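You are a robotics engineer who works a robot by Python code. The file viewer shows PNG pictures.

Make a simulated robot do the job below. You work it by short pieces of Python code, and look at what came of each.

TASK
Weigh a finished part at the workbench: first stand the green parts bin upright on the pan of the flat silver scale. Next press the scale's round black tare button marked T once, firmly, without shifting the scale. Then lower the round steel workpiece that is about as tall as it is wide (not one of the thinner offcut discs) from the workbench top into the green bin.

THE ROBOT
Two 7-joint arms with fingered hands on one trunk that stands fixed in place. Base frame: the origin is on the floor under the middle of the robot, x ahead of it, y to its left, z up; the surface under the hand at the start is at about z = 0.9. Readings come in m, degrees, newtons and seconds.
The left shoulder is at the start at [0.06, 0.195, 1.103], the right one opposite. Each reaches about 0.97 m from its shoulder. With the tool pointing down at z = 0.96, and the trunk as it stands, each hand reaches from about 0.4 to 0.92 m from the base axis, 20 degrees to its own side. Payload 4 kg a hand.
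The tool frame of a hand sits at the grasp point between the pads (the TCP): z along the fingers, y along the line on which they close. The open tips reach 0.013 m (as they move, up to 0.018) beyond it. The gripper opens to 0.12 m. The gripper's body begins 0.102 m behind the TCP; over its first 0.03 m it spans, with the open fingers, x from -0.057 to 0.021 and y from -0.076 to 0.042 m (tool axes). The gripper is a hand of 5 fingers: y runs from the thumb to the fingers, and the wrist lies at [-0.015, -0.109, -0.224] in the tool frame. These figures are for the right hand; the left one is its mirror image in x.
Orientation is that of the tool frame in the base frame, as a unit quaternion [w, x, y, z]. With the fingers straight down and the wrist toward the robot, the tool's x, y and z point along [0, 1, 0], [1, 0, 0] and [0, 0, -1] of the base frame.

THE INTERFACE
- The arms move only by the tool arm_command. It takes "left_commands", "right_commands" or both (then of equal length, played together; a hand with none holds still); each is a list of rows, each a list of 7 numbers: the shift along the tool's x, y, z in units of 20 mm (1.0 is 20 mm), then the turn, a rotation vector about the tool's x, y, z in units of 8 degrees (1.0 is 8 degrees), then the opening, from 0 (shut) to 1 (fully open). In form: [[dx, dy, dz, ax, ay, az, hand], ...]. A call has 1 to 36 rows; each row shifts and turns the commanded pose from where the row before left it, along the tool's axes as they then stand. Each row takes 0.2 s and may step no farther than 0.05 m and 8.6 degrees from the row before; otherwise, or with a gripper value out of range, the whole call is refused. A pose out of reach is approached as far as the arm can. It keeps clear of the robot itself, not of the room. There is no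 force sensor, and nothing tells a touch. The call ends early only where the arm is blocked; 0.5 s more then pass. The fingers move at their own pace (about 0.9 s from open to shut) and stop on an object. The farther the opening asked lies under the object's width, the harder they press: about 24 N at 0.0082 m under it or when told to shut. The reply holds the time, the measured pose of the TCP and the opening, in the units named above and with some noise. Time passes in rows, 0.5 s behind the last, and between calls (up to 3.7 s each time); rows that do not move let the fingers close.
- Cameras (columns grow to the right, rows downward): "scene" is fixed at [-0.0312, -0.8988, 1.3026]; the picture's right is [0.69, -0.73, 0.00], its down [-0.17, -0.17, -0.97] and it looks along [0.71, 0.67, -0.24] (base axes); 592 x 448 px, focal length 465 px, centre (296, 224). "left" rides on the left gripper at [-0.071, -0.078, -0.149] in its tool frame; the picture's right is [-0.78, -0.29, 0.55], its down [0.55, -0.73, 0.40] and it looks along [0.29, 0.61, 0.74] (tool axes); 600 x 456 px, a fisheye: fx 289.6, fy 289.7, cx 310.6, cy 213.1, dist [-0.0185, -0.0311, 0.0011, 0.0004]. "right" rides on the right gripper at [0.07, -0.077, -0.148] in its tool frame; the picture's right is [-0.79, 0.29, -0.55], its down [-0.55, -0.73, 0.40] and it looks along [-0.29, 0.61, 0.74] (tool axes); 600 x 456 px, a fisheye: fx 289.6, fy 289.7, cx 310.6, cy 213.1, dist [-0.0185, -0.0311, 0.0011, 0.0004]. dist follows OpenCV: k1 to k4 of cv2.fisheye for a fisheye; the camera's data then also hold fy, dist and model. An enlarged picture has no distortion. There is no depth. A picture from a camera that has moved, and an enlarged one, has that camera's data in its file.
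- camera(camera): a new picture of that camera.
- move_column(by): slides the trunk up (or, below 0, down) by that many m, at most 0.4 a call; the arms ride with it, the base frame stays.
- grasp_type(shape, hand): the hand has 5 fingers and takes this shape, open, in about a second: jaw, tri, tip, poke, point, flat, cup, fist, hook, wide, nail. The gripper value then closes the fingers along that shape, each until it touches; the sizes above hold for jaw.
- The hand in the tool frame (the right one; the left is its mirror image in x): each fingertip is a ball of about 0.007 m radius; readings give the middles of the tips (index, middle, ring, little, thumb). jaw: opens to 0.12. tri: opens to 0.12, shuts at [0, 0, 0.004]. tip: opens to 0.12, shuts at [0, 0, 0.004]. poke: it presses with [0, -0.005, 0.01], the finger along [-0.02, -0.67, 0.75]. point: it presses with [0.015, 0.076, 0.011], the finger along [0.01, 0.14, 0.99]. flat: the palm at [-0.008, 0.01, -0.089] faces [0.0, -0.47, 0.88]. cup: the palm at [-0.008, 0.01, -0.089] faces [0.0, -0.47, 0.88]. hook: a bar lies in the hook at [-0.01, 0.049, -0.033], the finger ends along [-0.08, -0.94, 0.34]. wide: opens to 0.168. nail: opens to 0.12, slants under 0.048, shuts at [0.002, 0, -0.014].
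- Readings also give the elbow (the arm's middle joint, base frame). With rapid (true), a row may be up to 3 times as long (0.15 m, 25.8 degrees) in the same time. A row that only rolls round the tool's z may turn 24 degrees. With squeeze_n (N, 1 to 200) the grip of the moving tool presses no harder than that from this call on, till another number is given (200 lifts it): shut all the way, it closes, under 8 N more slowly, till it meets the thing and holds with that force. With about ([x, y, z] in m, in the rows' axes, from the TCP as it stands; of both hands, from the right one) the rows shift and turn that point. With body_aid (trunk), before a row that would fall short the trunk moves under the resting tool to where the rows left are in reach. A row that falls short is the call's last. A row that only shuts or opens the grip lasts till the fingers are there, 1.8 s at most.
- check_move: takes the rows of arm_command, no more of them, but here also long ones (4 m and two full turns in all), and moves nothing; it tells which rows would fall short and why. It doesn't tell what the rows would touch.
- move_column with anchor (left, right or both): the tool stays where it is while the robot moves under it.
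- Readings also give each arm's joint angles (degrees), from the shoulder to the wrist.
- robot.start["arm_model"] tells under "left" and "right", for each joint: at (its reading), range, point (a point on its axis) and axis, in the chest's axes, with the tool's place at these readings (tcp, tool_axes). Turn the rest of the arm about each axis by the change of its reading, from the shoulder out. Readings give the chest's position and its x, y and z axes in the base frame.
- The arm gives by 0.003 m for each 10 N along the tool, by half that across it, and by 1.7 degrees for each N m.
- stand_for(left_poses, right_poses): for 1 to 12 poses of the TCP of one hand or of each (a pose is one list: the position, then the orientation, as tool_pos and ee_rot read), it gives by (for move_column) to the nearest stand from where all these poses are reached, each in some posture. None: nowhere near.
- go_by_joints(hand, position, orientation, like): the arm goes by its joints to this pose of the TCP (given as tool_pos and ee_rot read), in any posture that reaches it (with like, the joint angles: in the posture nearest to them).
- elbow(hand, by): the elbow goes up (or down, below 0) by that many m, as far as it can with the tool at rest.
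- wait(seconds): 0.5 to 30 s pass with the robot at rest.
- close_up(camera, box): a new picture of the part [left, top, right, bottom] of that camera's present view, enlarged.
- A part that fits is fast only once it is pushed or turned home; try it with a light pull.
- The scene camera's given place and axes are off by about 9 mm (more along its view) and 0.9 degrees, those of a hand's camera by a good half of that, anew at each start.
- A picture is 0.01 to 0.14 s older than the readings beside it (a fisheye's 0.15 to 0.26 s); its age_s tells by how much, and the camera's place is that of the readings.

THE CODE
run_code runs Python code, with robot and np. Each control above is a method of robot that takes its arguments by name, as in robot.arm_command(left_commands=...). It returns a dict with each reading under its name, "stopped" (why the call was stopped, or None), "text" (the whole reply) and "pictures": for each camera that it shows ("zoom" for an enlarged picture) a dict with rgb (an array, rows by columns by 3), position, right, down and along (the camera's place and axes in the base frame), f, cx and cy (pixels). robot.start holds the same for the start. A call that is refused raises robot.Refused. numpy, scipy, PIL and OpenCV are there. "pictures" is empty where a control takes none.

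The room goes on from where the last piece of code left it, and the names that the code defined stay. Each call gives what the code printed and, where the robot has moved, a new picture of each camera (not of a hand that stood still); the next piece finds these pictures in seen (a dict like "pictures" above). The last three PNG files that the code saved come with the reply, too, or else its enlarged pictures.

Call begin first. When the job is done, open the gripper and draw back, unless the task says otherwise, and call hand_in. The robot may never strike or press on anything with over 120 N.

Request:
begin()

```text
The code runs in /workdir/runs/start0.
time_s: 0.0
left_tool_pos: [0.4844, -0.0669, 1.2851]
left_ee_rot: [0.0, 0.706, 0.708, 0.0]
left_grip_width: 0.1196
left_shape: jaw
left_fingertips: [[-0.006, 0.0664, 0.0045], [0.0117, 0.0671, 0.0042], [0.028, 0.0679, 0.0], [0.043, 0.0693, -0.0182], [0.0, -0.0668, 0.0017]]
left_joint angles: [-22.9, 17.8, 27.7, 77.7, 131.0, -77.0, -130.6]
left_elbow: [0.1816, 0.24, 1.4342]
right_tool_pos: [0.3863, -0.4215, 1.3035]
right_ee_rot: [-0.001, 0.707, 0.707, -0.001]
right_grip_width: 0.1198
right_shape: jaw
right_fingertips: [[0.0058, 0.0668, 0.0053], [-0.0108, 0.0667, 0.0055], [-0.0284, 0.0681, -0.0001], [-0.043, 0.0687, -0.0187], [-0.0002, -0.0669, 0.0019]]
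right_joint angles: [16.1, -22.7, 6.8, 97.1, -8.4, 65.5, -15.0]
right_elbow: [-0.0344, -0.2814, 1.4307]
trunk travel left (down, up): [-0.525, 0.065]
chest position: [0.0018, -0.001, 1.1029]
chest axes: [[1.0, 0.0004, -0.0009], [-0.0004, 1.0, 0.0008], [0.0009, -0.0008, 1.0]]
at 0 s; pictures: scene, right, left
```

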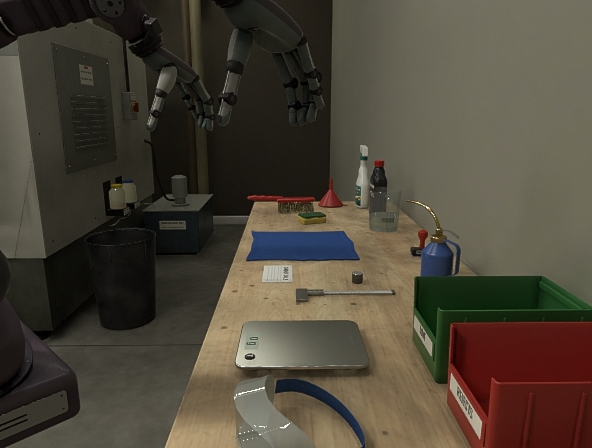

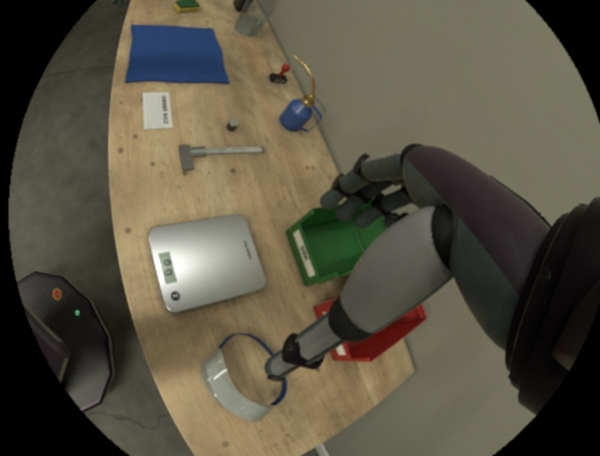

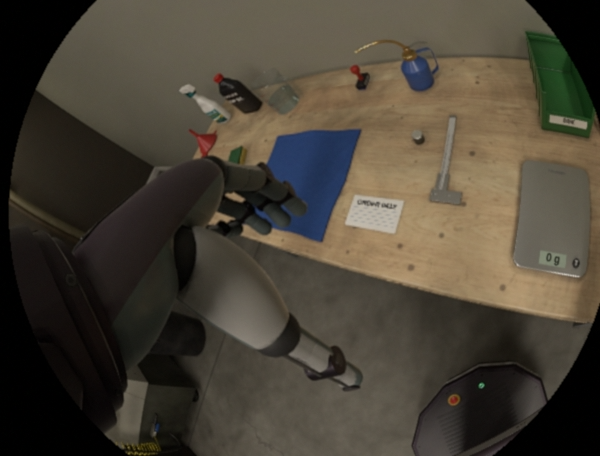

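```python
import json
s=robot.start
print(s.keys())
for k,p in s['pictures'].items():
    print(k,{a:b for a,b in p.items() if a!='rgb'})
print(s['arm_model'])
from PIL import Image
for k,p in s['pictures'].items():
    Image.fromarray(p['rgb']).resize((p['rgb'].shape[1]*2,p['rgb'].shape[0]*2),Image.LANCZOS).save(k+'0.png')
```

```text
dict_keys(['stopped', 'text', 'time_s', 'left_tool_pos', 'left_ee_rot', 'left_grip_width', 'left_shape', 'left_fingertips', 'left_joint angles', 'left_elbow', 'right_tool_pos', 'right_ee_rot', 'right_grip_width', 'right_shape', 'right_fingertips', 'right_joint angles', 'right_elbow', 'trunk travel left (down, up)', 'chest position', 'chest axes', 'pictures', 'arm_model'])
scene {'position': array([-0.0312, -0.8988,  1.3026]), 'right': array([ 0.687 , -0.7267,  0.    ]), 'down': array([-0.1748, -0.1652, -0.9706]), 'along': array([ 0.7054,  0.6668, -0.2405]), 'f': 464.6, 'cx': 296.0, 'cy': 224.0, 'age_s': 0.086}
right {'position': array([ 0.3096, -0.3514,  1.4507]), 'right': array([ 0.2915, -0.7845,  0.5475]), 'down': array([-0.735 , -0.5499, -0.3967]), 'along': array([ 0.6122, -0.2867, -0.7369]), 'f': 289.6, 'cx': 310.6, 'cy': 213.1, 'fy': 289.7, 'dist': array([-0.0185, -0.0311,  0.0011,  0.0004]), 'model': 'fisheye', 'age_s': 0.173}
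left {'position': array([ 0.4061, -0.1352,  1.435 ]), 'right': array([-0.289 , -0.7855, -0.5473]), 'down': array([-0.7365,  0.5476, -0.397 ]), 'along': array([ 0.6115,  0.2883, -0.7368]), 'f': 289.6, 'cx': 310.6, 'cy': 213.1, 'fy': 289.7, 'dist': array([-0.0185, -0.0311,  0.0011,  0.0004]), 'model': 'fisheye', 'age_s': 0.245}
{'left': {'at': [-22.91, 17.84, 27.67, 77.71, 131.0, -77.04, -130.62], 'range': [[-129.0, 129.0], [-84.0, 118.0], [-147.0, 147.0], [2.0, 147.0], [-164.0, 164.0], [-115.0, 115.0], [-172.0, 172.0]], 'point': [[0.0592, 0.1384, -0.1559], [0.059, 0.1955, 0.0002], [0.0888, 0.2183, 0.099], [0.1806, 0.2411, 0.3299], [0.2589, 0.1718, 0.3874], [0.374, -0.0482, 0.4069], [0.4162, -0.0483, 0.351]], 'axis': [[-0.0008, 0.3437, 0.9391], [0.3895, 0.865, -0.3162], [-0.2814, -0.2152, -0.9352], [0.7522, 0.5557, -0.3542], [-0.6421, 0.7389, -0.2044], [-0.6052, -0.6522, -0.4564], [-0.6026, 0.0007, 0.7981]], 'slides': [False, False, False, False, False, False, False], 'tcp': [0.4829, -0.0635, 0.1834], 'tool_axes': [[-0.0008, 1.0, -0.0015], [1.0, 0.0008, 0.001], [0.001, -0.0015, -1.0]]}, 'right': {'at': [16.13, -22.69, 6.81, 97.06, -8.35, 65.52, -14.99], 'range': [[-129.0, 129.0], [-84.0, 118.0], [-147.0, 147.0], [2.0, 147.0], [-164.0, 164.0], [-115.0, 115.0], [-172.0, 172.0]], 'point': [[0.0592, -0.1369, -0.1557], [0.059, -0.1938, 0.0005], [0.0198, -0.2165, 0.096], [-0.0374, -0.2794, 0.3305], [0.0606, -0.3152, 0.3883], [0.2761, -0.4344, 0.4261], [0.3183, -0.4344, 0.3702]], 'axis': [[0.0008, 0.3421, -0.9397], [0.2776, 0.9026, 0.3289], [-0.3713, -0.215, 0.9033], [0.1706, 0.9405, 0.2939], [0.9514, -0.2348, 0.1992], [0.206, 0.9662, 0.155], [0.6025, -0.0004, -0.7981]], 'slides': [False, False, False, False, False, False, False], 'tcp': [0.3849, -0.4195, 0.2025], 'tool_axes': [[-0.0004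, 1.0, -0.0008], [1.0, 0.0004, 0.0008], [0.0008, -0.0008, -1.0]]}}
at 0 s; pictures: scene0.png, right0.png, left0.png
```

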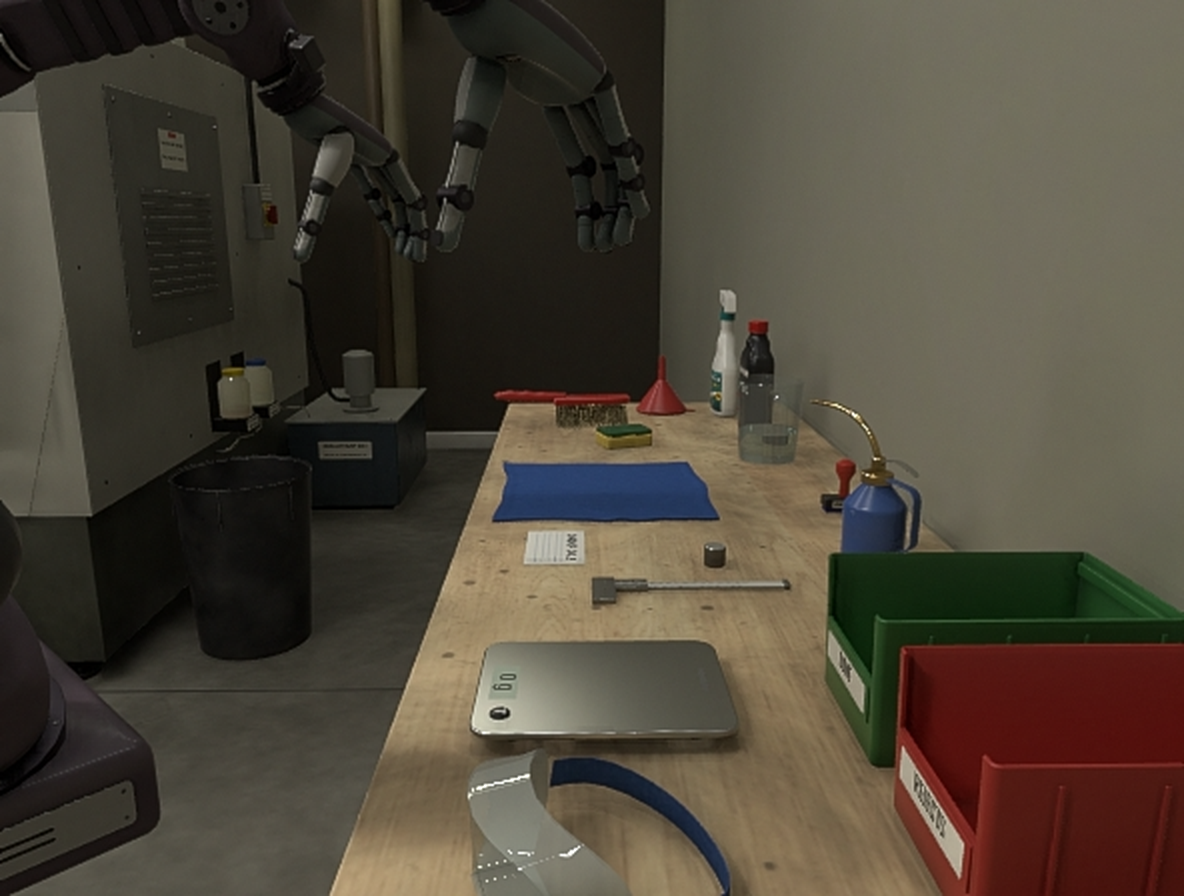

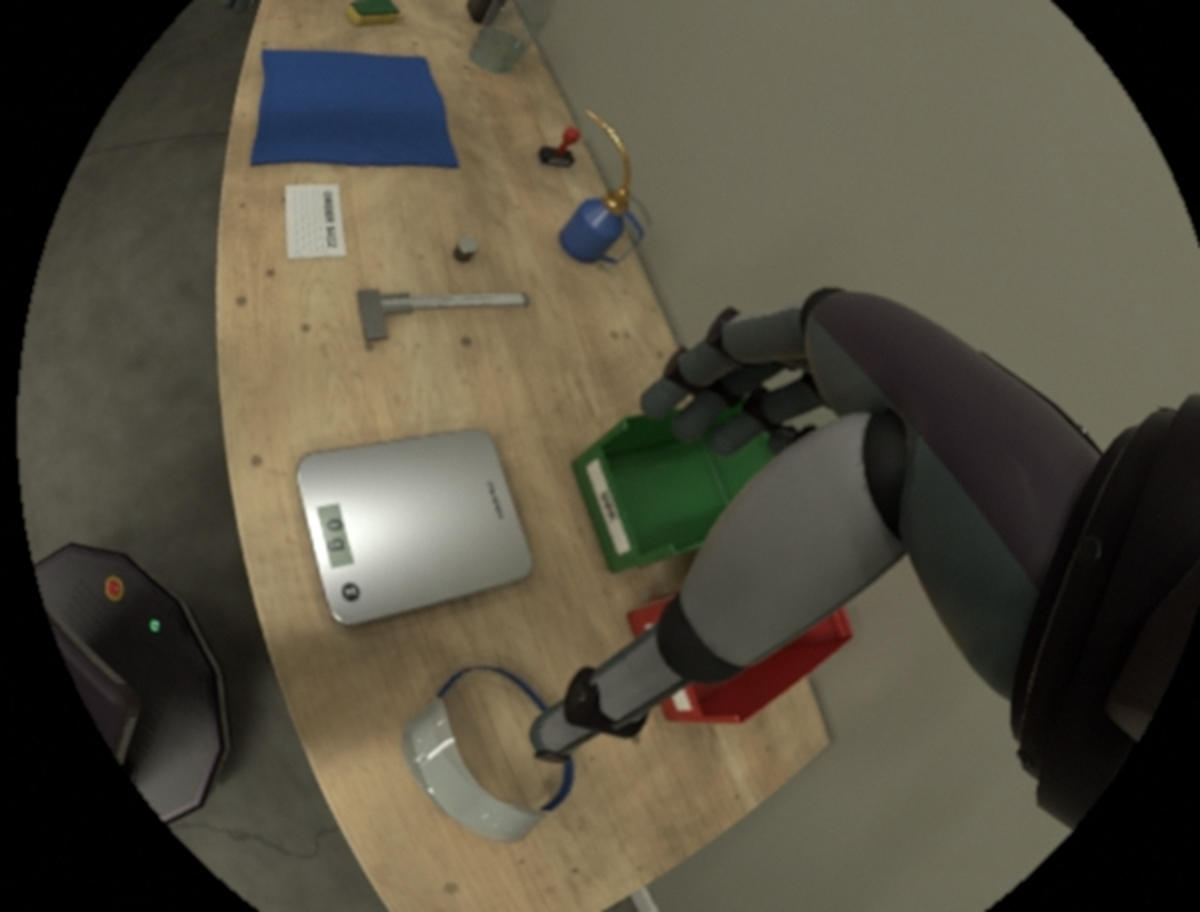

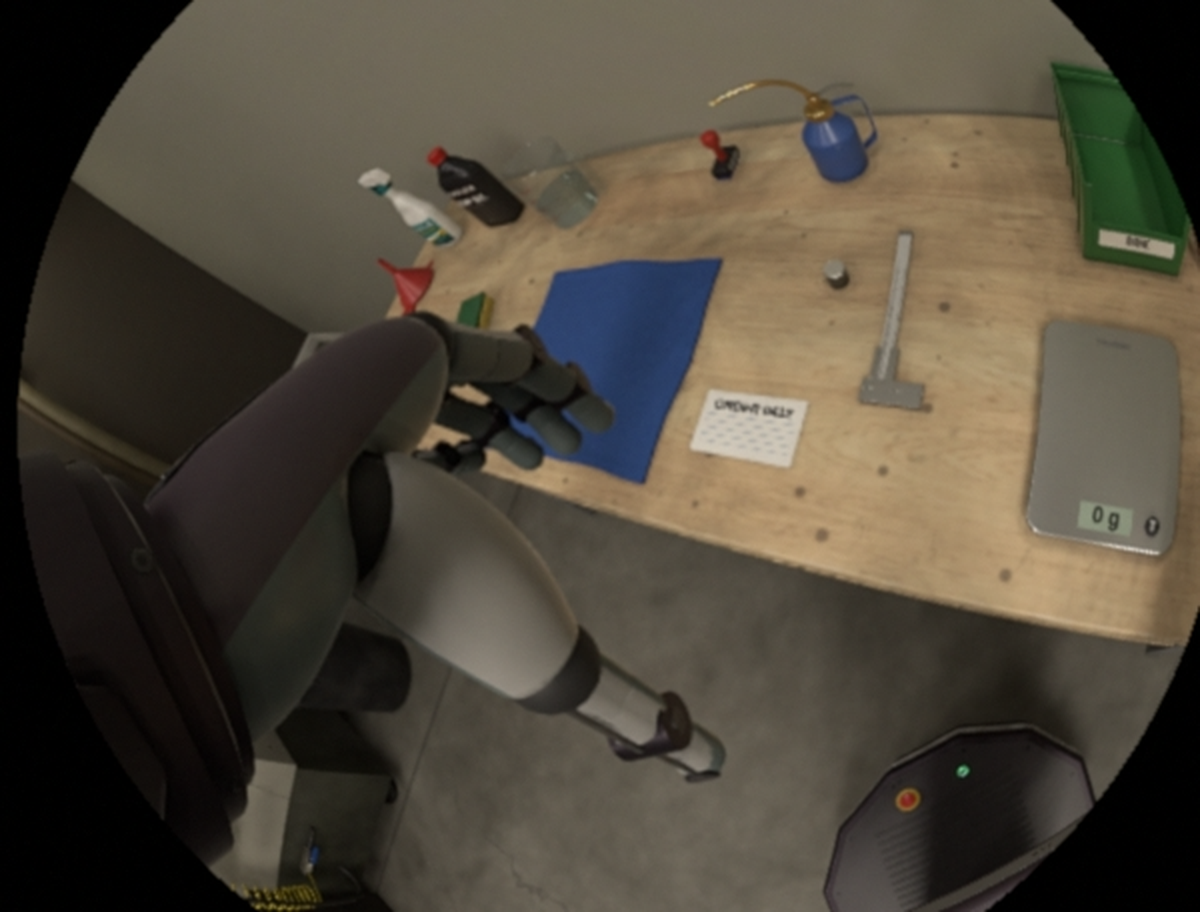

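```python
import cv2
from scipy.spatial.transform import Rotation as Rot
from scipy.optimize import least_squares
np.set_printoptions(precision=4,suppress=True)
def ray(p,u,v):
    x=(u-p['cx'])/p['f']; y=(v-p['cy'])/p.get('fy',p['f'])
    if p.get('model')=='fisheye':
        td=np.hypot(x,y); k=p['dist']; t=td
        for _ in range(20):
            g=t*(1+k[0]*t**2+k[1]*t**4+k[2]*t**6+k[3]*t**8)-td
            dg=1+3*k[0]*t**2+5*k[1]*t**4+7*k[2]*t**6+9*k[3]*t**8
            t-=g/dg
        s_=np.sin(t)/max(td,1e-9)
        d=np.array([x*s_,y*s_,np.cos(t)])
    else:
        d=np.array([x,y,1.]);d/=np.linalg.norm(d)
    w=d[0]*np.array(p['right'])+d[1]*np.array(p['down'])+d[2]*np.array(p['along'])
    return np.array(p['position']),w/np.linalg.norm(w)
def proj(p,X):
    X=np.asarray(X,float)
    d=X-np.array(p['position'])
    x=d@np.array(p['right']);y=d@np.array(p['down']);z=d@np.array(p['along'])
    if p.get('model')=='fisheye':
        r=np.hypot(x,y);t=np.arctan2(r,z);k=p['dist']
        td=t*(1+k[0]*t**2+k[1]*t**4+k[2]*t**6+k[3]*t**8)
        return np.stack([p['cx']+p['f']*td*x/np.maximum(r,1e-9),p['cy']+p['fy']*td*y/np.maximum(r,1e-9)],-1)
    return np.stack([p['cx']+p['f']*x/z,p['cy']+p['f']*y/z],-1)
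def onz(p,u,v,z):
    o,d=ray(p,u,v);return o+d*(z-o[2])/d[2]
def tri(obs):
    A=np.zeros((3,3));b=np.zeros(3);R=[]
    for p,u,v in obs:
        o,d=ray(p,u,v);M=np.eye(3)-np.outer(d,d);A+=M;b+=M@o;R.append((o,M))
    X=np.linalg.solve(A,b)
    return X,np.array([np.linalg.norm(M@(X-o)) for o,M in R])
P0=s['pictures']
S,Rr,L=P0['scene'],P0['right'],P0['left']
print('btn',tri([(S,250,356),(Rr,175.5,296),(L,576,263)]))
print('piece top',tri([(S,357,273),(Rr,233,123),(L,417.5,134)]))
print('knot',tri([(S,224,328),(Rr,128,230.5),(L,503,287.5)]))
print('knot2',tri([(S,353.5,304),(Rr,233,171),(L,472,153.5)]))
print('knot3',tri([(S,235,291),(Rr,135,136.5),(L,400,246)]))
print('bin FL bottom',tri([(S,413,340),(Rr,289,240),(L,542,129)]))
Z=[]
for cam,box in [('scene',[220,230,420,381]),('scene',[392,255,592,406]),('left',[380,90,480,166])]:
    r=robot.close_up(camera=cam,box=box);z=r['pictures']['zoom'];Z.append(z);print(z['rgb'].shape,z['f'])
```

```text
btn (array([ 0.4111, -0.3704,  0.9076]), array([0.0057, 0.0064, 0.0116]))
piece top (array([ 0.863 , -0.2603,  0.9043]), array([0.0035, 0.0055, 0.0067]))
knot (array([ 0.4722, -0.2214,  0.8843]), array([0.0063, 0.0063, 0.012 ]))
knot2 (array([ 0.7471, -0.336 ,  0.8814]), array([0.0035, 0.0068, 0.0088]))
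knot3 (array([ 0.6521, -0.0786,  0.8784]), array([0.0224, 0.0204, 0.0044]))
bin FL bottom (array([ 0.6724, -0.5282,  0.8907]), array([0.0053, 0.0156, 0.0138]))
(448, 592, 3) 1375.3
(448, 592, 3) 1375.3
(600, 600, 3) 1231.1
at 0 s; pictures: 002_zoom.png, 003_zoom.png, 004_zoom.png
```

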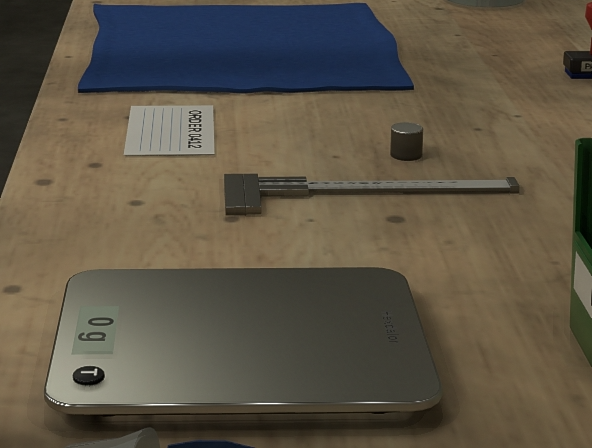

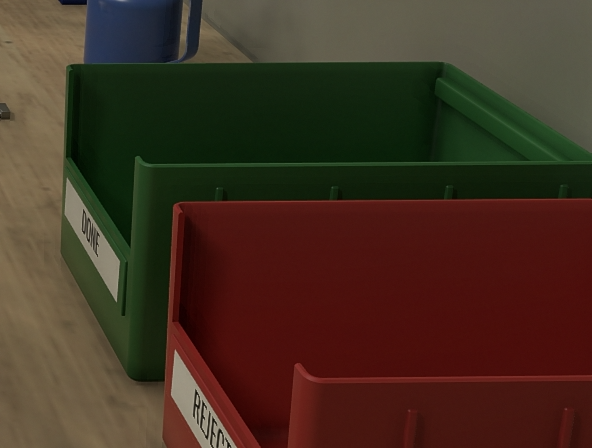

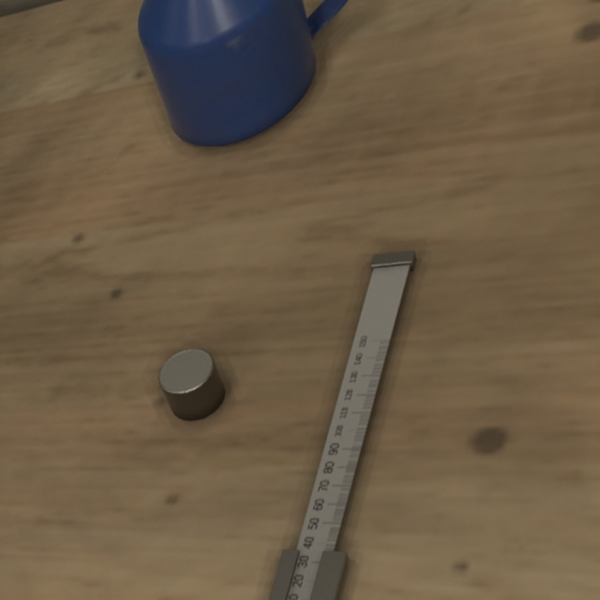

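```python
from PIL import ImageDraw
def ortho(p,z,c,half,ang=0,n=900,grid=0.05,fn=None):
    # image up = direction ang (deg) in base xy ; image left = ang+90
    a=np.radians(ang);e1=np.array([np.cos(a),np.sin(a)]);e2=np.array([-np.sin(a),np.cos(a)])
    t=np.linspace(half,-half,n)
    A,B=np.meshgrid(t,t,indexing='ij')
    xy=np.array(c)[None,None,:2]+A[...,None]*e1+B[...,None]*e2
    X=np.concatenate([xy,np.full((n,n,1),z)],-1)
    uv=proj(p,X).astype(np.float32)
    im=cv2.remap(np.ascontiguousarray(p['rgb']),uv[...,0]-0.5,uv[...,1]-0.5,cv2.INTER_CUBIC)
    im=Image.fromarray(im);d=ImageDraw.Draw(im)
    c1=np.array(c)[:2]@e1;c2=np.array(c)[:2]@e2
    if grid:
        for g in np.arange(np.ceil((c1-half)/grid),np.floor((c1+half)/grid)+1)*grid:
            r=(half-(g-c1))/(2*half)*(n-1);d.line([(0,r),(n,r)],fill=(255,255,0),width=1) if False else d.line([(0,r),(12,r)],fill=(255,255,0));d.text((14,r-5),'%.3f'%g,fill=(255,255,0))
            for h in np.arange(np.ceil((c2-half)/grid),np.floor((c2+half)/grid)+1)*grid:
                q=(half-(h-c2))/(2*half)*(n-1);d.line([(q-3,r),(q+3,r)],fill=(0,255,255));d.line([(q,r-3),(q,r+3)],fill=(0,255,255))
        for h in np.arange(np.ceil((c2-half)/grid),np.floor((c2+half)/grid)+1)*grid:
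            q=(half-(h-c2))/(2*half)*(n-1);d.text((q-15,2),'%.3f'%h,fill=(255,255,0))
    if fn: im.save(fn)
    return im
ortho(S,0.88,[0.6,-0.45],0.5,-45,fn='a.png');ortho(Rr,0.88,[0.6,-0.45],0.5,-45,fn='b.png');ortho(L,0.88,[0.6,-0.45],0.5,-45,fn='c.png')
```

```text
at 0 s; pictures: a.png, b.png, c.png
```

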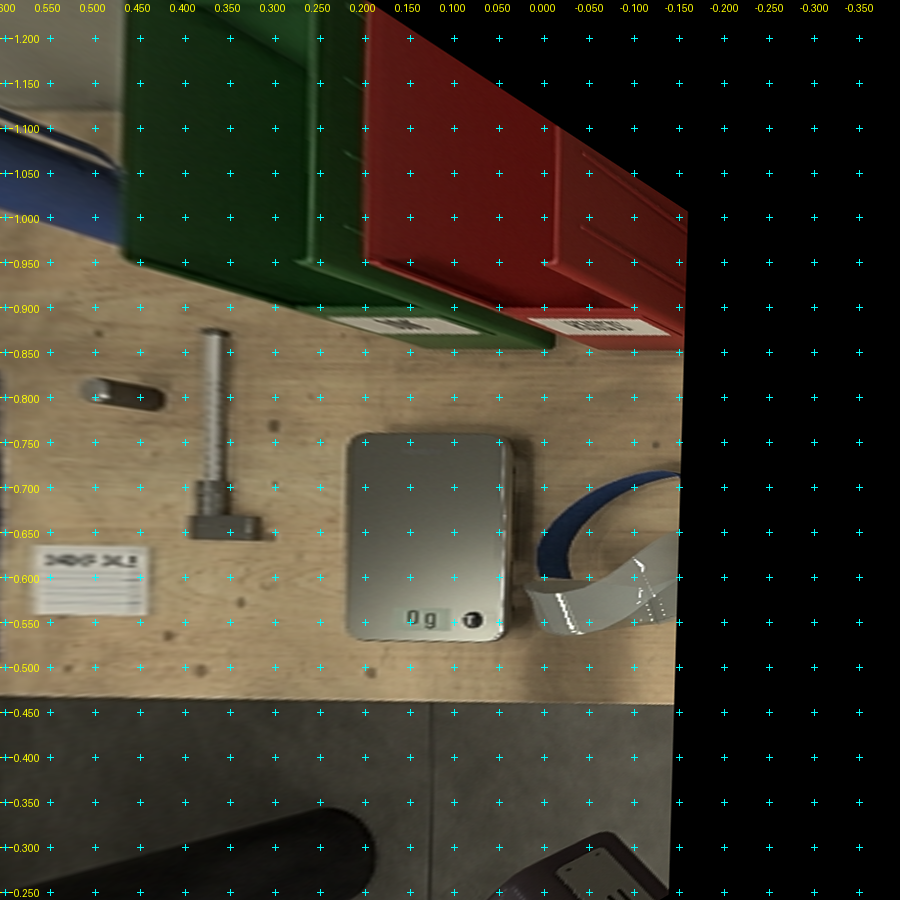

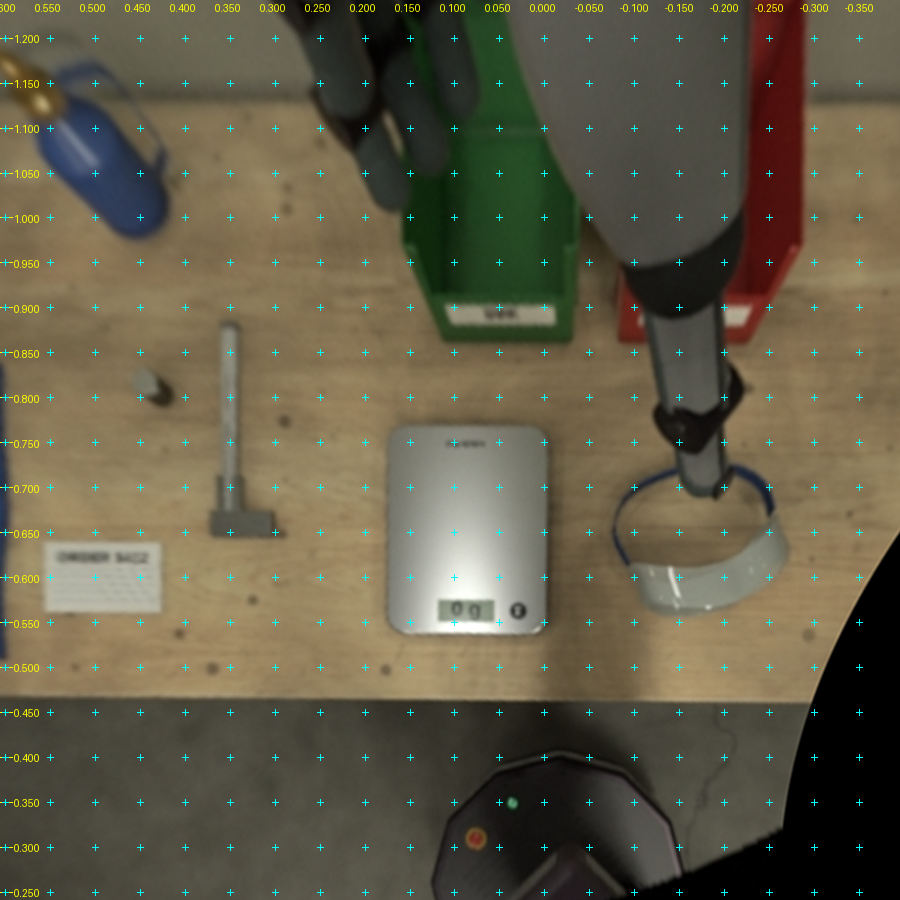

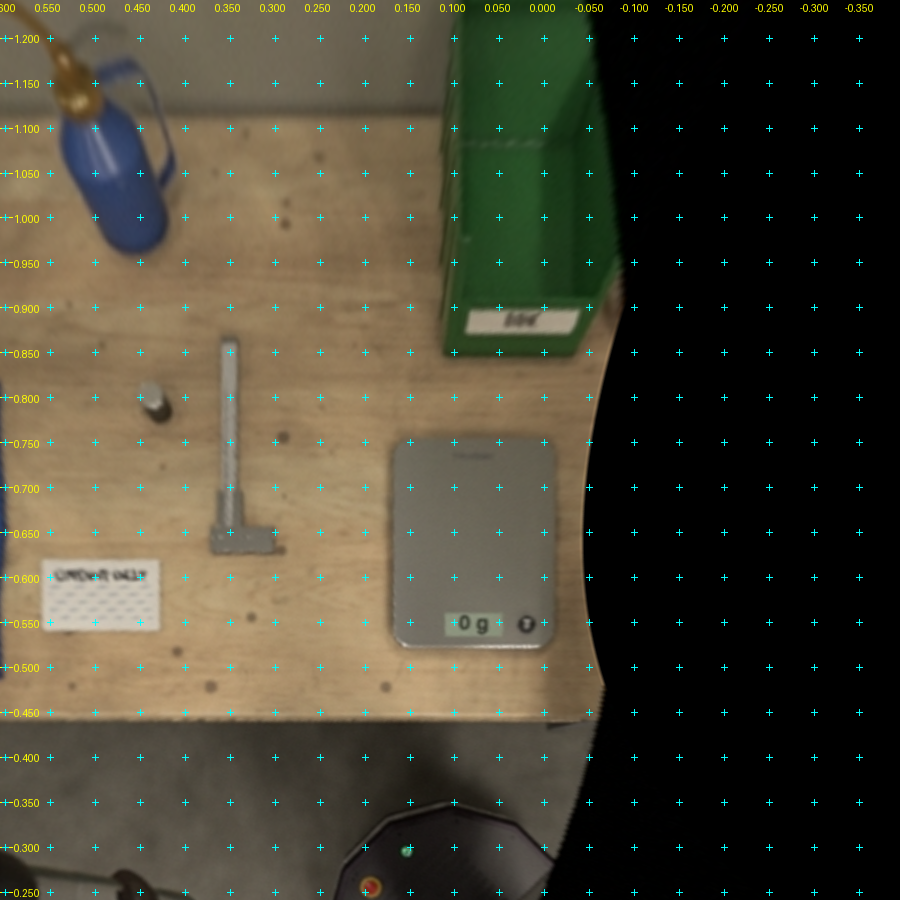

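```python
ea=np.array([1,-1,0])/np.sqrt(2);eb=np.array([1,1,0])/np.sqrt(2);ez=np.array([0,0,1.])
B=np.stack([ea,eb,ez],1)
def W(a,b,z): return B@np.array([a,b,z])
def AB(X): return np.asarray(X)@B
def q2R(q): return Rot.from_quat([q[1],q[2],q[3],q[0]]).as_matrix()
def R2q(R):
    q=Rot.from_matrix(R).as_quat();return [float(q[3]),float(q[0]),float(q[1]),float(q[2])]
def Rz(d): return Rot.from_rotvec([0,0,np.radians(d)]).as_matrix()
def Rx(d): return Rot.from_rotvec([np.radians(d),0,0]).as_matrix()
def Ry(d): return Rot.from_rotvec([0,np.radians(d),0]).as_matrix()
RD=np.array([[0,1,0],[1,0,0],[0,0,-1.]])
def Rt(yaw,tx=0,ty=0):
    # yaw: direction of tool y in bench frame (0 = +a), then turns about tool x and y
    return B@Rz(yaw)@RD@Rx(tx)@Ry(ty)
last=s
cmd={h:[np.array(s[h+'_tool_pos']),q2R(s[h+'_ee_rot']),1.0] for h in('left','right')}
def meas(h,r=None):
    r=r or last
    return np.array(r[h+'_tool_pos']),q2R(r[h+'_ee_rot'])
def mkrows(p0,R0,g0,wps,step=0.02,rstep=6):
    rows=[]
    for p1,R1,g1 in wps:
        p1=np.array(p1,float)
        rv=Rot.from_matrix(R0.T@R1).as_rotvec()
        n=int(max(1,np.ceil(np.linalg.norm(p1-p0)/step-1e-6),np.ceil(np.degrees(np.linalg.norm(rv))/rstep-1e-6)))
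        R=R0.copy()
        for i in range(n):
            d=R.T@(p1-p0)/n
            rows.append([float(x) for x in list(d/0.02)+list(np.degrees(rv/n)/8)+[g0+(g1-g0)*(i+1)/n]])
            R=R@Rot.from_rotvec(rv/n).as_matrix()
        p0,R0,g0=p1,R1,g1
    return rows
def status(h='right'):
    p,R=meas(h)
    e=np.degrees(Rot.from_matrix(R@cmd[h][1].T).as_rotvec())
    print(h,'t',last['time_s'],'ab',AB(p),'err mm',np.round(AB(p-cmd[h][0])*1000,1),'rot err',np.round(AB(e),2),'w',last[h+'_grip_width'],'J',last[h+'_joint angles'],'elbow',AB(last[h+'_elbow']),'stopped',last['stopped'])
def go(h,p=None,R=None,g=None,step=0.02,rstep=6,hold=0,quiet=False,**kw):
    global last
    p0,R0,g0=cmd[h]
    p=p0 if p is None else np.array(p,float);R=R0 if R is None else R;g=g0 if g is None else g
    rows=mkrows(p0,R0,g0,[(p,R,g)],step,rstep)+[[0,0,0,0,0,0,g]]*hold
    for i in range(0,len(rows),36):
        last=robot.arm_command(**{h+'_commands':rows[i:i+36]},**kw)
        if last['stopped']:
            print('STOPPED',last['text']);cmd[h]=[*meas(h),g];return False
    cmd[h]=[p,R,g]
    if not quiet: status(h)
    return True
def chk(h,wps):
    p0,R0,g0=cmd[h]
    rows=mkrows(p0,R0,g0,[(p,R,g0) for p,R in wps],0.05,8.5)
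    if len(rows)>36: rows=mkrows(p0,R0,g0,[(p,R,g0) for p,R in wps],0.15,25)
    r=robot.check_move(**{h+'_commands':rows});print(len(rows),r['text'])
print(AB(cmd['right'][0]),B.T@Rt(-90,0,30))
for ty in (20,30,40,50):
  for a in (0.95,0.97):
    r=robot.stand_for(right_poses=[list(map(float,W(a,0.04,0.975)))+R2q(Rt(-90,0,ty))]);print(ty,a,r['text'])
chk('right',[(W(0.9,0.04,1.1),Rt(-90,0,40)),(W(0.97,0.04,0.975),Rt(-90,0,40))])
```

```text
[ 0.5712 -0.0249  1.3035] [[ 0.866  0.     0.5  ]
 [ 0.    -1.     0.   ]
 [ 0.5    0.    -0.866]]
20 0.95 by: None
20 0.97 by: None
30 0.95 by: None
30 0.97 by: None
40 0.95 by: 0.0
40 0.97 by: 0.0
50 0.95 by: 0.0
50 0.97 by: 0.0
20 every row is in reach
right fingertips at the last pose, as now bent (base frame): [[0.673, -0.709, 0.977], [0.664, -0.7, 0.966], [0.652, -0.689, 0.959], [0.635, -0.674, 0.963], [0.763, -0.61, 0.976]]
at 0 s; pictures: scene
```

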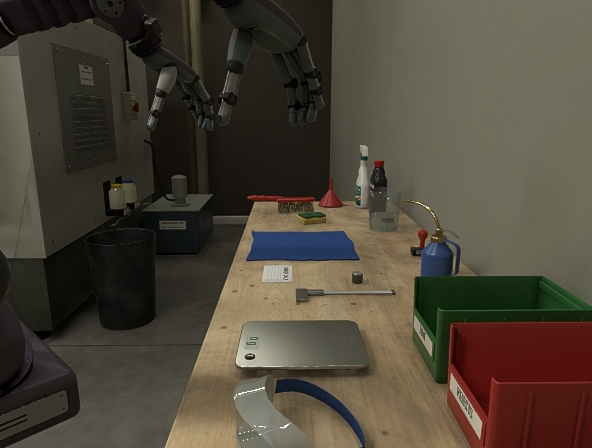

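```python
views=[]
def snap(h='right'):
    r=robot.camera(camera=h);p=r['pictures'][h];p['cmd']=(cmd[h][0].copy(),cmd[h][1].copy()) if h in cmd else None;p['cam']=h
    views.append(p);return p
snap();snap('left')
go('right',W(0.72,0.0,1.27),Rt(0,0,0),step=0.03,hold=2);p=snap();Image.fromarray(p['rgb']).save('a.png')
go('right',W(0.80,-0.12,1.20),Rt(0,10,0),step=0.03,hold=2);p=snap();Image.fromarray(p['rgb']).save('b.png')
print({k:v for k,v in p.items() if k!='rgb'})
```

```text
right t 3.2 ab [0.7197 0.0008 1.2729] err mm [-0.3  0.8  2.9] rot err [0.15 0.06 0.03] w 0.1199 J [30.1, -2.8, 21.4, 89.5, -42.5, 60.5, 42.0] elbow [ 0.2798 -0.1631  1.4365] stopped None
right t 4.9 ab [ 0.7983 -0.1184  1.2004] err mm [-1.7  1.6  0.4] rot err [0.12 0.15 0.24] w 0.1199 J [39.7, 11.9, 12.5, 69.0, -27.9, 63.7, 17.4] elbow [ 0.3621 -0.1541  1.3965] stopped None
{'position': array([ 0.4925, -0.5632,  1.3581]), 'right': array([-0.2817, -0.8271,  0.4862]), 'down': array([-0.9499,  0.1689, -0.2629]), 'along': array([ 0.1354, -0.5359, -0.8333]), 'f': 289.6, 'cx': 310.6, 'cy': 213.1, 'fy': 289.7, 'dist': array([-0.0185, -0.0311,  0.0011,  0.0004]), 'model': 'fisheye', 'age_s': 0.203, 'cmd': (array([ 0.4808, -0.6505,  1.2   ]), array([[ 0.7071,  0.6964, -0.1228],
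       [ 0.7071, -0.6964,  0.1228],
       [ 0.    , -0.1736, -0.9848]])), 'cam': 'right'}
at 5 s; pictures: scene, right, a.png, b.png
```

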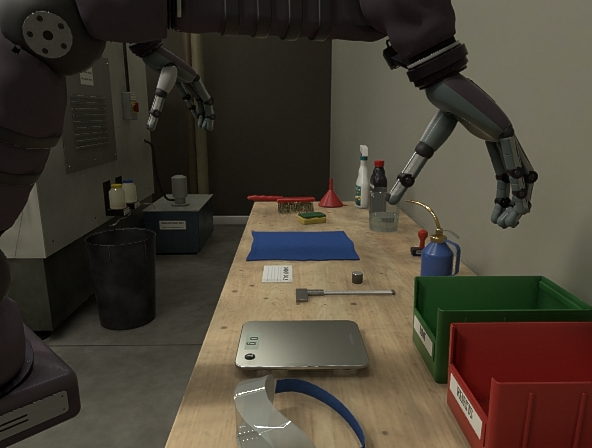

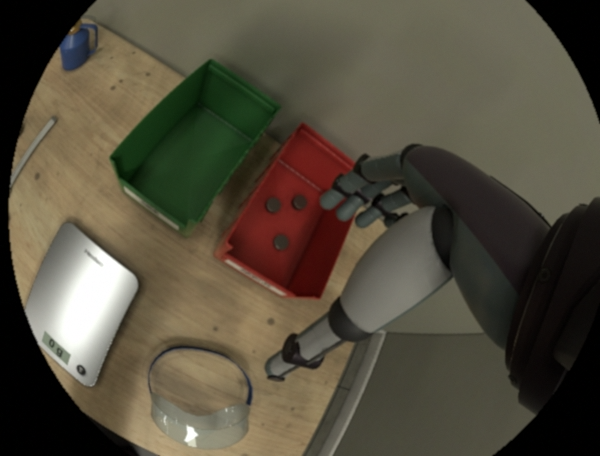

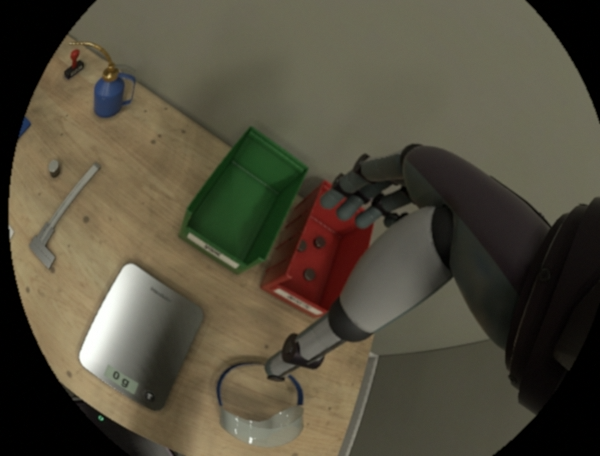

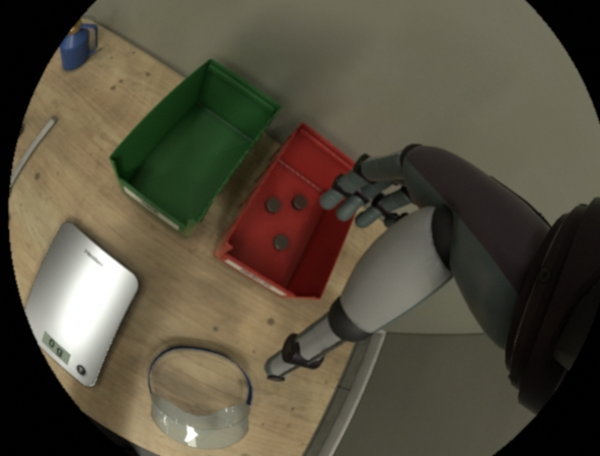

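```python
zs=[]
def zoom(h,box):
    r=robot.close_up(camera=h,box=[int(x) for x in box]);z=r['pictures']['zoom'];z['cam']=h;z['cmd']=(cmd[h][0].copy(),cmd[h][1].copy()) if h in cmd else None;zs.append(z);return z
zoom('right',[100,50,310,260])
go('right',W(0.72,0.10,1.18),Rt(30,10,0),step=0.03,hold=2);p=snap();Image.fromarray(p['rgb']).save('a.png')
go('right',W(0.62,0.05,1.16),Rt(30,-5,0),step=0.03,hold=2);p=snap();Image.fromarray(p['rgb']).save('b.png')
go('right',W(0.66,0.05,1.2),Rt(-30,0,10),step=0.03,hold=2);p=snap();Image.fromarray(p['rgb']).save('c.png')
```

```text
right t 7.1 ab [0.718  0.1004 1.1822] err mm [-2.   0.4  2.2] rot err [-0.2   0.13  0.08] w 0.1199 J [24.7, 10.4, 20.9, 84.3, -30.6, 58.6, 14.9] elbow [ 0.3494 -0.1259  1.4123] stopped None
right t 8.8 ab [0.6194 0.051  1.1601] err mm [-0.6  1.   0.1] rot err [0.28 0.03 0.13] w 0.1199 J [30.8, -17.3, 20.2, 122.2, -25.3, 29.2, 15.6] elbow [ 0.195  -0.1868  1.443 ] stopped None
right t 11.5 ab [0.6599 0.05   1.2016] err mm [-0.1 -0.   1.6] rot err [0.24 0.18 0.15] w 0.1199 J [56.1, -10.7, 50.8, 112.2, -51.1, 58.0, 92.9] elbow [ 0.2299 -0.1449  1.4494] stopped None
at 12 s; pictures: scene, right, a.png, b.png, c.png
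```

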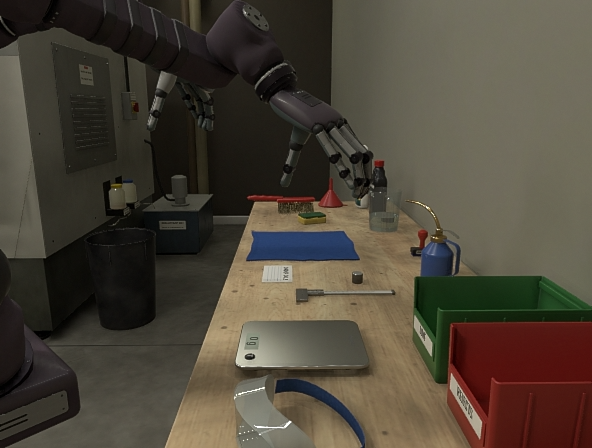

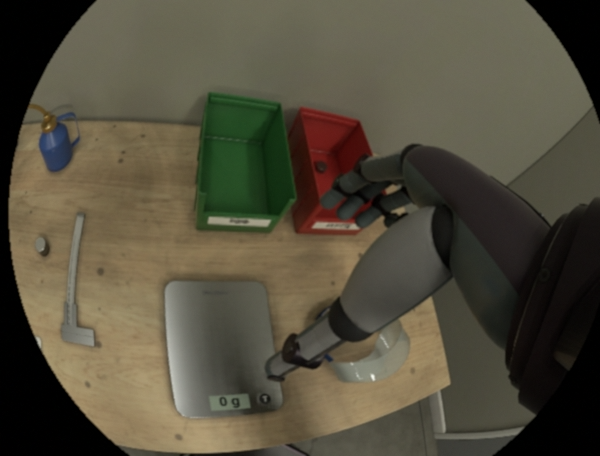

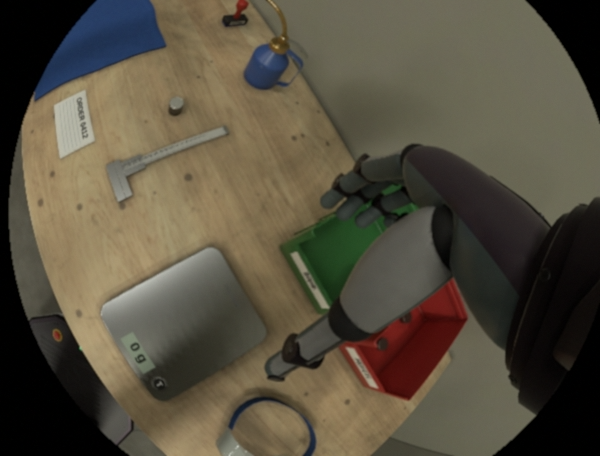

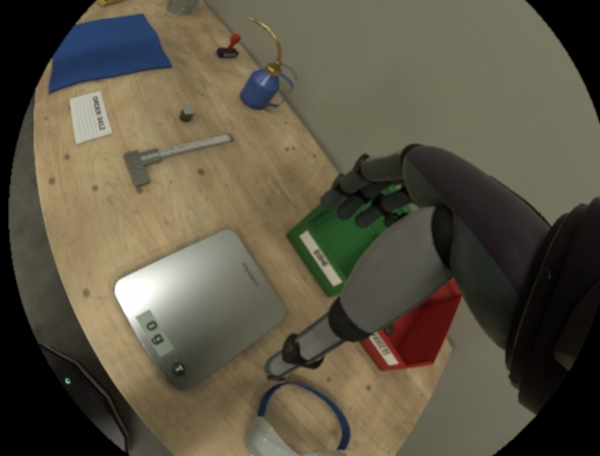

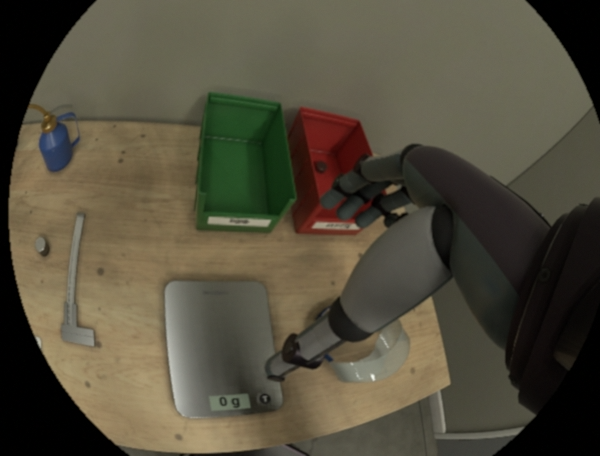

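```python
sv=snap('scene')
print(len(views),[v['cam'] for v in views])
res=0.001
aa=np.arange(1.12,0.45,-res);bb=np.arange(0.62,-0.35,-res)
GA,GB=np.meshgrid(aa,bb,indexing='ij')
def orth(p,z):
    X=GA[...,None]*ea+GB[...,None]*eb+z*ez
    uv=proj(p,X).astype(np.float32)
    im=cv2.remap(np.ascontiguousarray(p['rgb']),uv[...,0]-0.5,uv[...,1]-0.5,cv2.INTER_CUBIC).astype(np.float32)
    return im
def woodmask(im):
    g=cv2.GaussianBlur(im,(0,0),1.5)
    r,gr,b=g[...,0],g[...,1],g[...,2]
    m=(r>60)&(r/np.maximum(b,1)>1.28)&(r/np.maximum(gr,1)>1.08)&(r/np.maximum(gr,1)<1.45)
    m=cv2.morphologyEx(m.astype(np.uint8),cv2.MORPH_CLOSE,np.ones((13,13),np.uint8))
    return m
def hp(im):
    g=np.log(np.maximum(im.mean(-1),5));return cv2.GaussianBlur(g,(0,0),1.5)-cv2.GaussianBlur(g,(0,0),8)
def corr(p,c):
    q=dict(p);M=np.stack([p['right'],p['down'],p['along']],1)
    q['position']=np.array(p['position'])+M@c[:3]
    M2=M@Rot.from_rotvec(c[3:6]).as_matrix()
    q['right'],q['down'],q['along']=M2.T
    return q
CAL={k:np.zeros(6) for k in('right','left','scene')};ZB=0.88
def match(vs,ZB,srch=25):
    O=[orth(v,ZB) for v in vs];Ms=[cv2.erode(woodmask(o),np.ones((45,45),np.uint8),borderValue=0) for o in O];H=[hp(o) for o in O]
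    tracks=[];taken=np.zeros(GA.shape,np.uint8)
    for ref in [4,5,6,2,3]:
        pts=cv2.goodFeaturesToTrack(H[ref],80,0.02,20,mask=(Ms[ref]*(1-taken)).astype(np.uint8),blockSize=11)
        if pts is None: continue
        for x,y in pts[:,0].astype(int):
            w=18
            if min(x,y)<w+srch or y>=GA.shape[0]-w-srch or x>=GA.shape[1]-w-srch: continue
            T=H[ref][y-w:y+w+1,x-w:x+w+1];tr=[]
            for j in range(len(vs)):
                C=cv2.matchTemplate(H[j][y-w-srch:y+w+srch+1,x-w-srch:x+w+srch+1],T,cv2.TM_CCOEFF_NORMED)
                _,m,_,(cx,cy)=cv2.minMaxLoc(C)
                if m<0.8 or min(cx,cy)==0 or max(cx,cy)==2*srch: continue
                if not Ms[j][y+cy-srch,x+cx-srch]: continue
                dx=(C[cy,cx-1]-C[cy,cx+1])/(2*(C[cy,cx-1]-2*m+C[cy,cx+1]));dy=(C[cy-1,cx]-C[cy+1,cx])/(2*(C[cy-1,cx]-2*m+C[cy+1,cx]))
                X=W(aa[0]-res*(y+cy-srch+dy),bb[0]-res*(x+cx-srch+dx),ZB)
                tr.append((j,proj(vs[j],X)))
            if len(tr)>=3: tracks.append((W(aa[y],bb[x],ZB),tr));cv2.circle(taken,(int(x),int(y)),15,1,-1)
    return tracks
tracks=match(views,ZB);print(len(tracks),np.bincount([j for _,t in tracks for j,_ in t]))
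def bundle(vs,tracks):
    nv=len(vs);cams=['right','left','scene']
    J=np.array([j for _,t in tracks for j,_ in t]);I=np.array([i for i,(_,t) in enumerate(tracks) for _ in t]);UV=np.array([uv for _,t in tracks for _,uv in t])
    def f(x):
        cal=x[:18].reshape(3,6);z=x[18];pv=x[19:19+6*nv].reshape(nv,6);P=x[19+6*nv:].reshape(-1,2)
        X=np.c_[P,np.full(len(P),z)];r=np.zeros_like(UV)
        for j,v in enumerate(vs):
            m=J==j
            if m.any(): r[m]=proj(corr(v,cal[cams.index(v['cam'])]+pv[j]),X[I[m]])-UV[m]
        r=r/0.3;n=np.linalg.norm(r,axis=1,keepdims=True);r=r*np.sqrt(2*np.log1p(n**2/2)+1e-12)/np.maximum(n,1e-6)
        return np.r_[r.ravel(),(cal/np.array([[.003]*3+[.006]*3]*2+[[.006]*3+[.01]*3])).ravel(),(pv/np.array([.0005]*3+[.0015]*3)).ravel()]
    x0=np.r_[np.zeros(18),0.88,np.zeros(6*nv),np.array([X[:2] for X,_ in tracks]).ravel()]
    o=least_squares(f,x0,x_scale=0.001,max_nfev=60)
    x=o.x;cov=np.linalg.inv(o.jac.T@o.jac)
    print('cal',x[:18].reshape(3,6),'sd',np.sqrt(np.diag(cov))[:19],'z',x[18],'med res',np.median(np.abs(o.fun[:2*len(UV)]))*0.3);print(x[19:19+6*nv].reshape(nv,6))
    return {k:x[6*i:6*i+6] for i,k in enumerate(cams)},x[18],x[19:19+6*nv].reshape(nv,6)
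CAL,ZB,PV=bundle(views,tracks)
```

```text
8 ['right', 'left', 'right', 'right', 'right', 'right', 'right', 'scene']
221 [159 148 186 134 191 189 159  52]
cal [[-0.0044  0.0018 -0.0101  0.0031 -0.0093  0.0019]
 [ 0.0076 -0.0051 -0.0021  0.0016 -0.0022  0.0031]
 [-0.0112 -0.0017 -0.0059  0.0072 -0.0048 -0.0023]] sd [0.0009 0.0008 0.0015 0.0013 0.0012 0.0017 0.0015 0.001  0.0015 0.002
 0.002  0.0021 0.0017 0.0018 0.0018 0.0017 0.0025 0.0017 0.0016] z 0.8982757631355734 med res 0.05875312564992088
[[-0.0006 -0.0001  0.0001 -0.0012  0.0007  0.0004]
 [ 0.0002 -0.0001 -0.0001  0.0001 -0.0001  0.0002]
 [-0.0001 -0.0009  0.0011 -0.0004  0.0008  0.0019]
 [ 0.0001 -0.0005 -0.0005  0.0009 -0.0022  0.0016]
 [ 0.0012  0.0001 -0.001  -0.0011  0.0037  0.0023]
 [-0.0009  0.0004  0.0003 -0.0002  0.0032  0.0009]
 [ 0.0002  0.0009 -0.0002  0.0021 -0.0069 -0.007 ]
 [-0.0001 -0.     -0.      0.0002 -0.0001 -0.0001]]
at 12 s; pictures: none, as the robot has not moved
```

```python
VC=[corr(v,CAL[v['cam']]+PV[i]) for i,v in enumerate(views)]
def crop(p,box,sc,fn,marks=None,lines=None):
    im=Image.fromarray(p['rgb']).crop(box);im=im.resize((int(im.width*sc),int(im.height*sc)),Image.BICUBIC);d=ImageDraw.Draw(im)
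    st=10 if sc>=3 else 50
    for u in range((box[0]//st+1)*st,box[2],st):
        d.line([((u-box[0])*sc,0),((u-box[0])*sc,6)],fill=(255,255,0))
        if u%(2*st)==0:d.text(((u-box[0])*sc-8,7),str(u),fill=(255,255,0))
    for v in range((box[1]//st+1)*st,box[3],st):
        d.line([(0,(v-box[1])*sc),(6,(v-box[1])*sc)],fill=(255,255,0))
        if v%(2*st)==0:d.text((8,(v-box[1])*sc-5),str(v),fill=(255,255,0))
    for X in (marks if marks is not None else []):
        u,v=(proj(p,X)-np.array(box[:2]))*sc;d.ellipse([u-3,v-3,u+3,v+3],outline=(255,0,255))
    for X,Y in (lines or []):
        uv=(proj(p,np.linspace(X,Y,12))-np.array(box[:2]))*sc;d.line([tuple(t) for t in uv],fill=(255,0,255))
    im.save(fn)
crop(VC[7],[170,80,330,250],5,'a.png') if False else None
crop(VC[6],[170,80,330,250],5,'a.png');crop(VC[3],[100,50,330,270],4,'b.png');crop(VC[7],[392,255,592,400],5,'c.png')
```

```text
at 12 s; pictures: a.png, b.png, c.png
```

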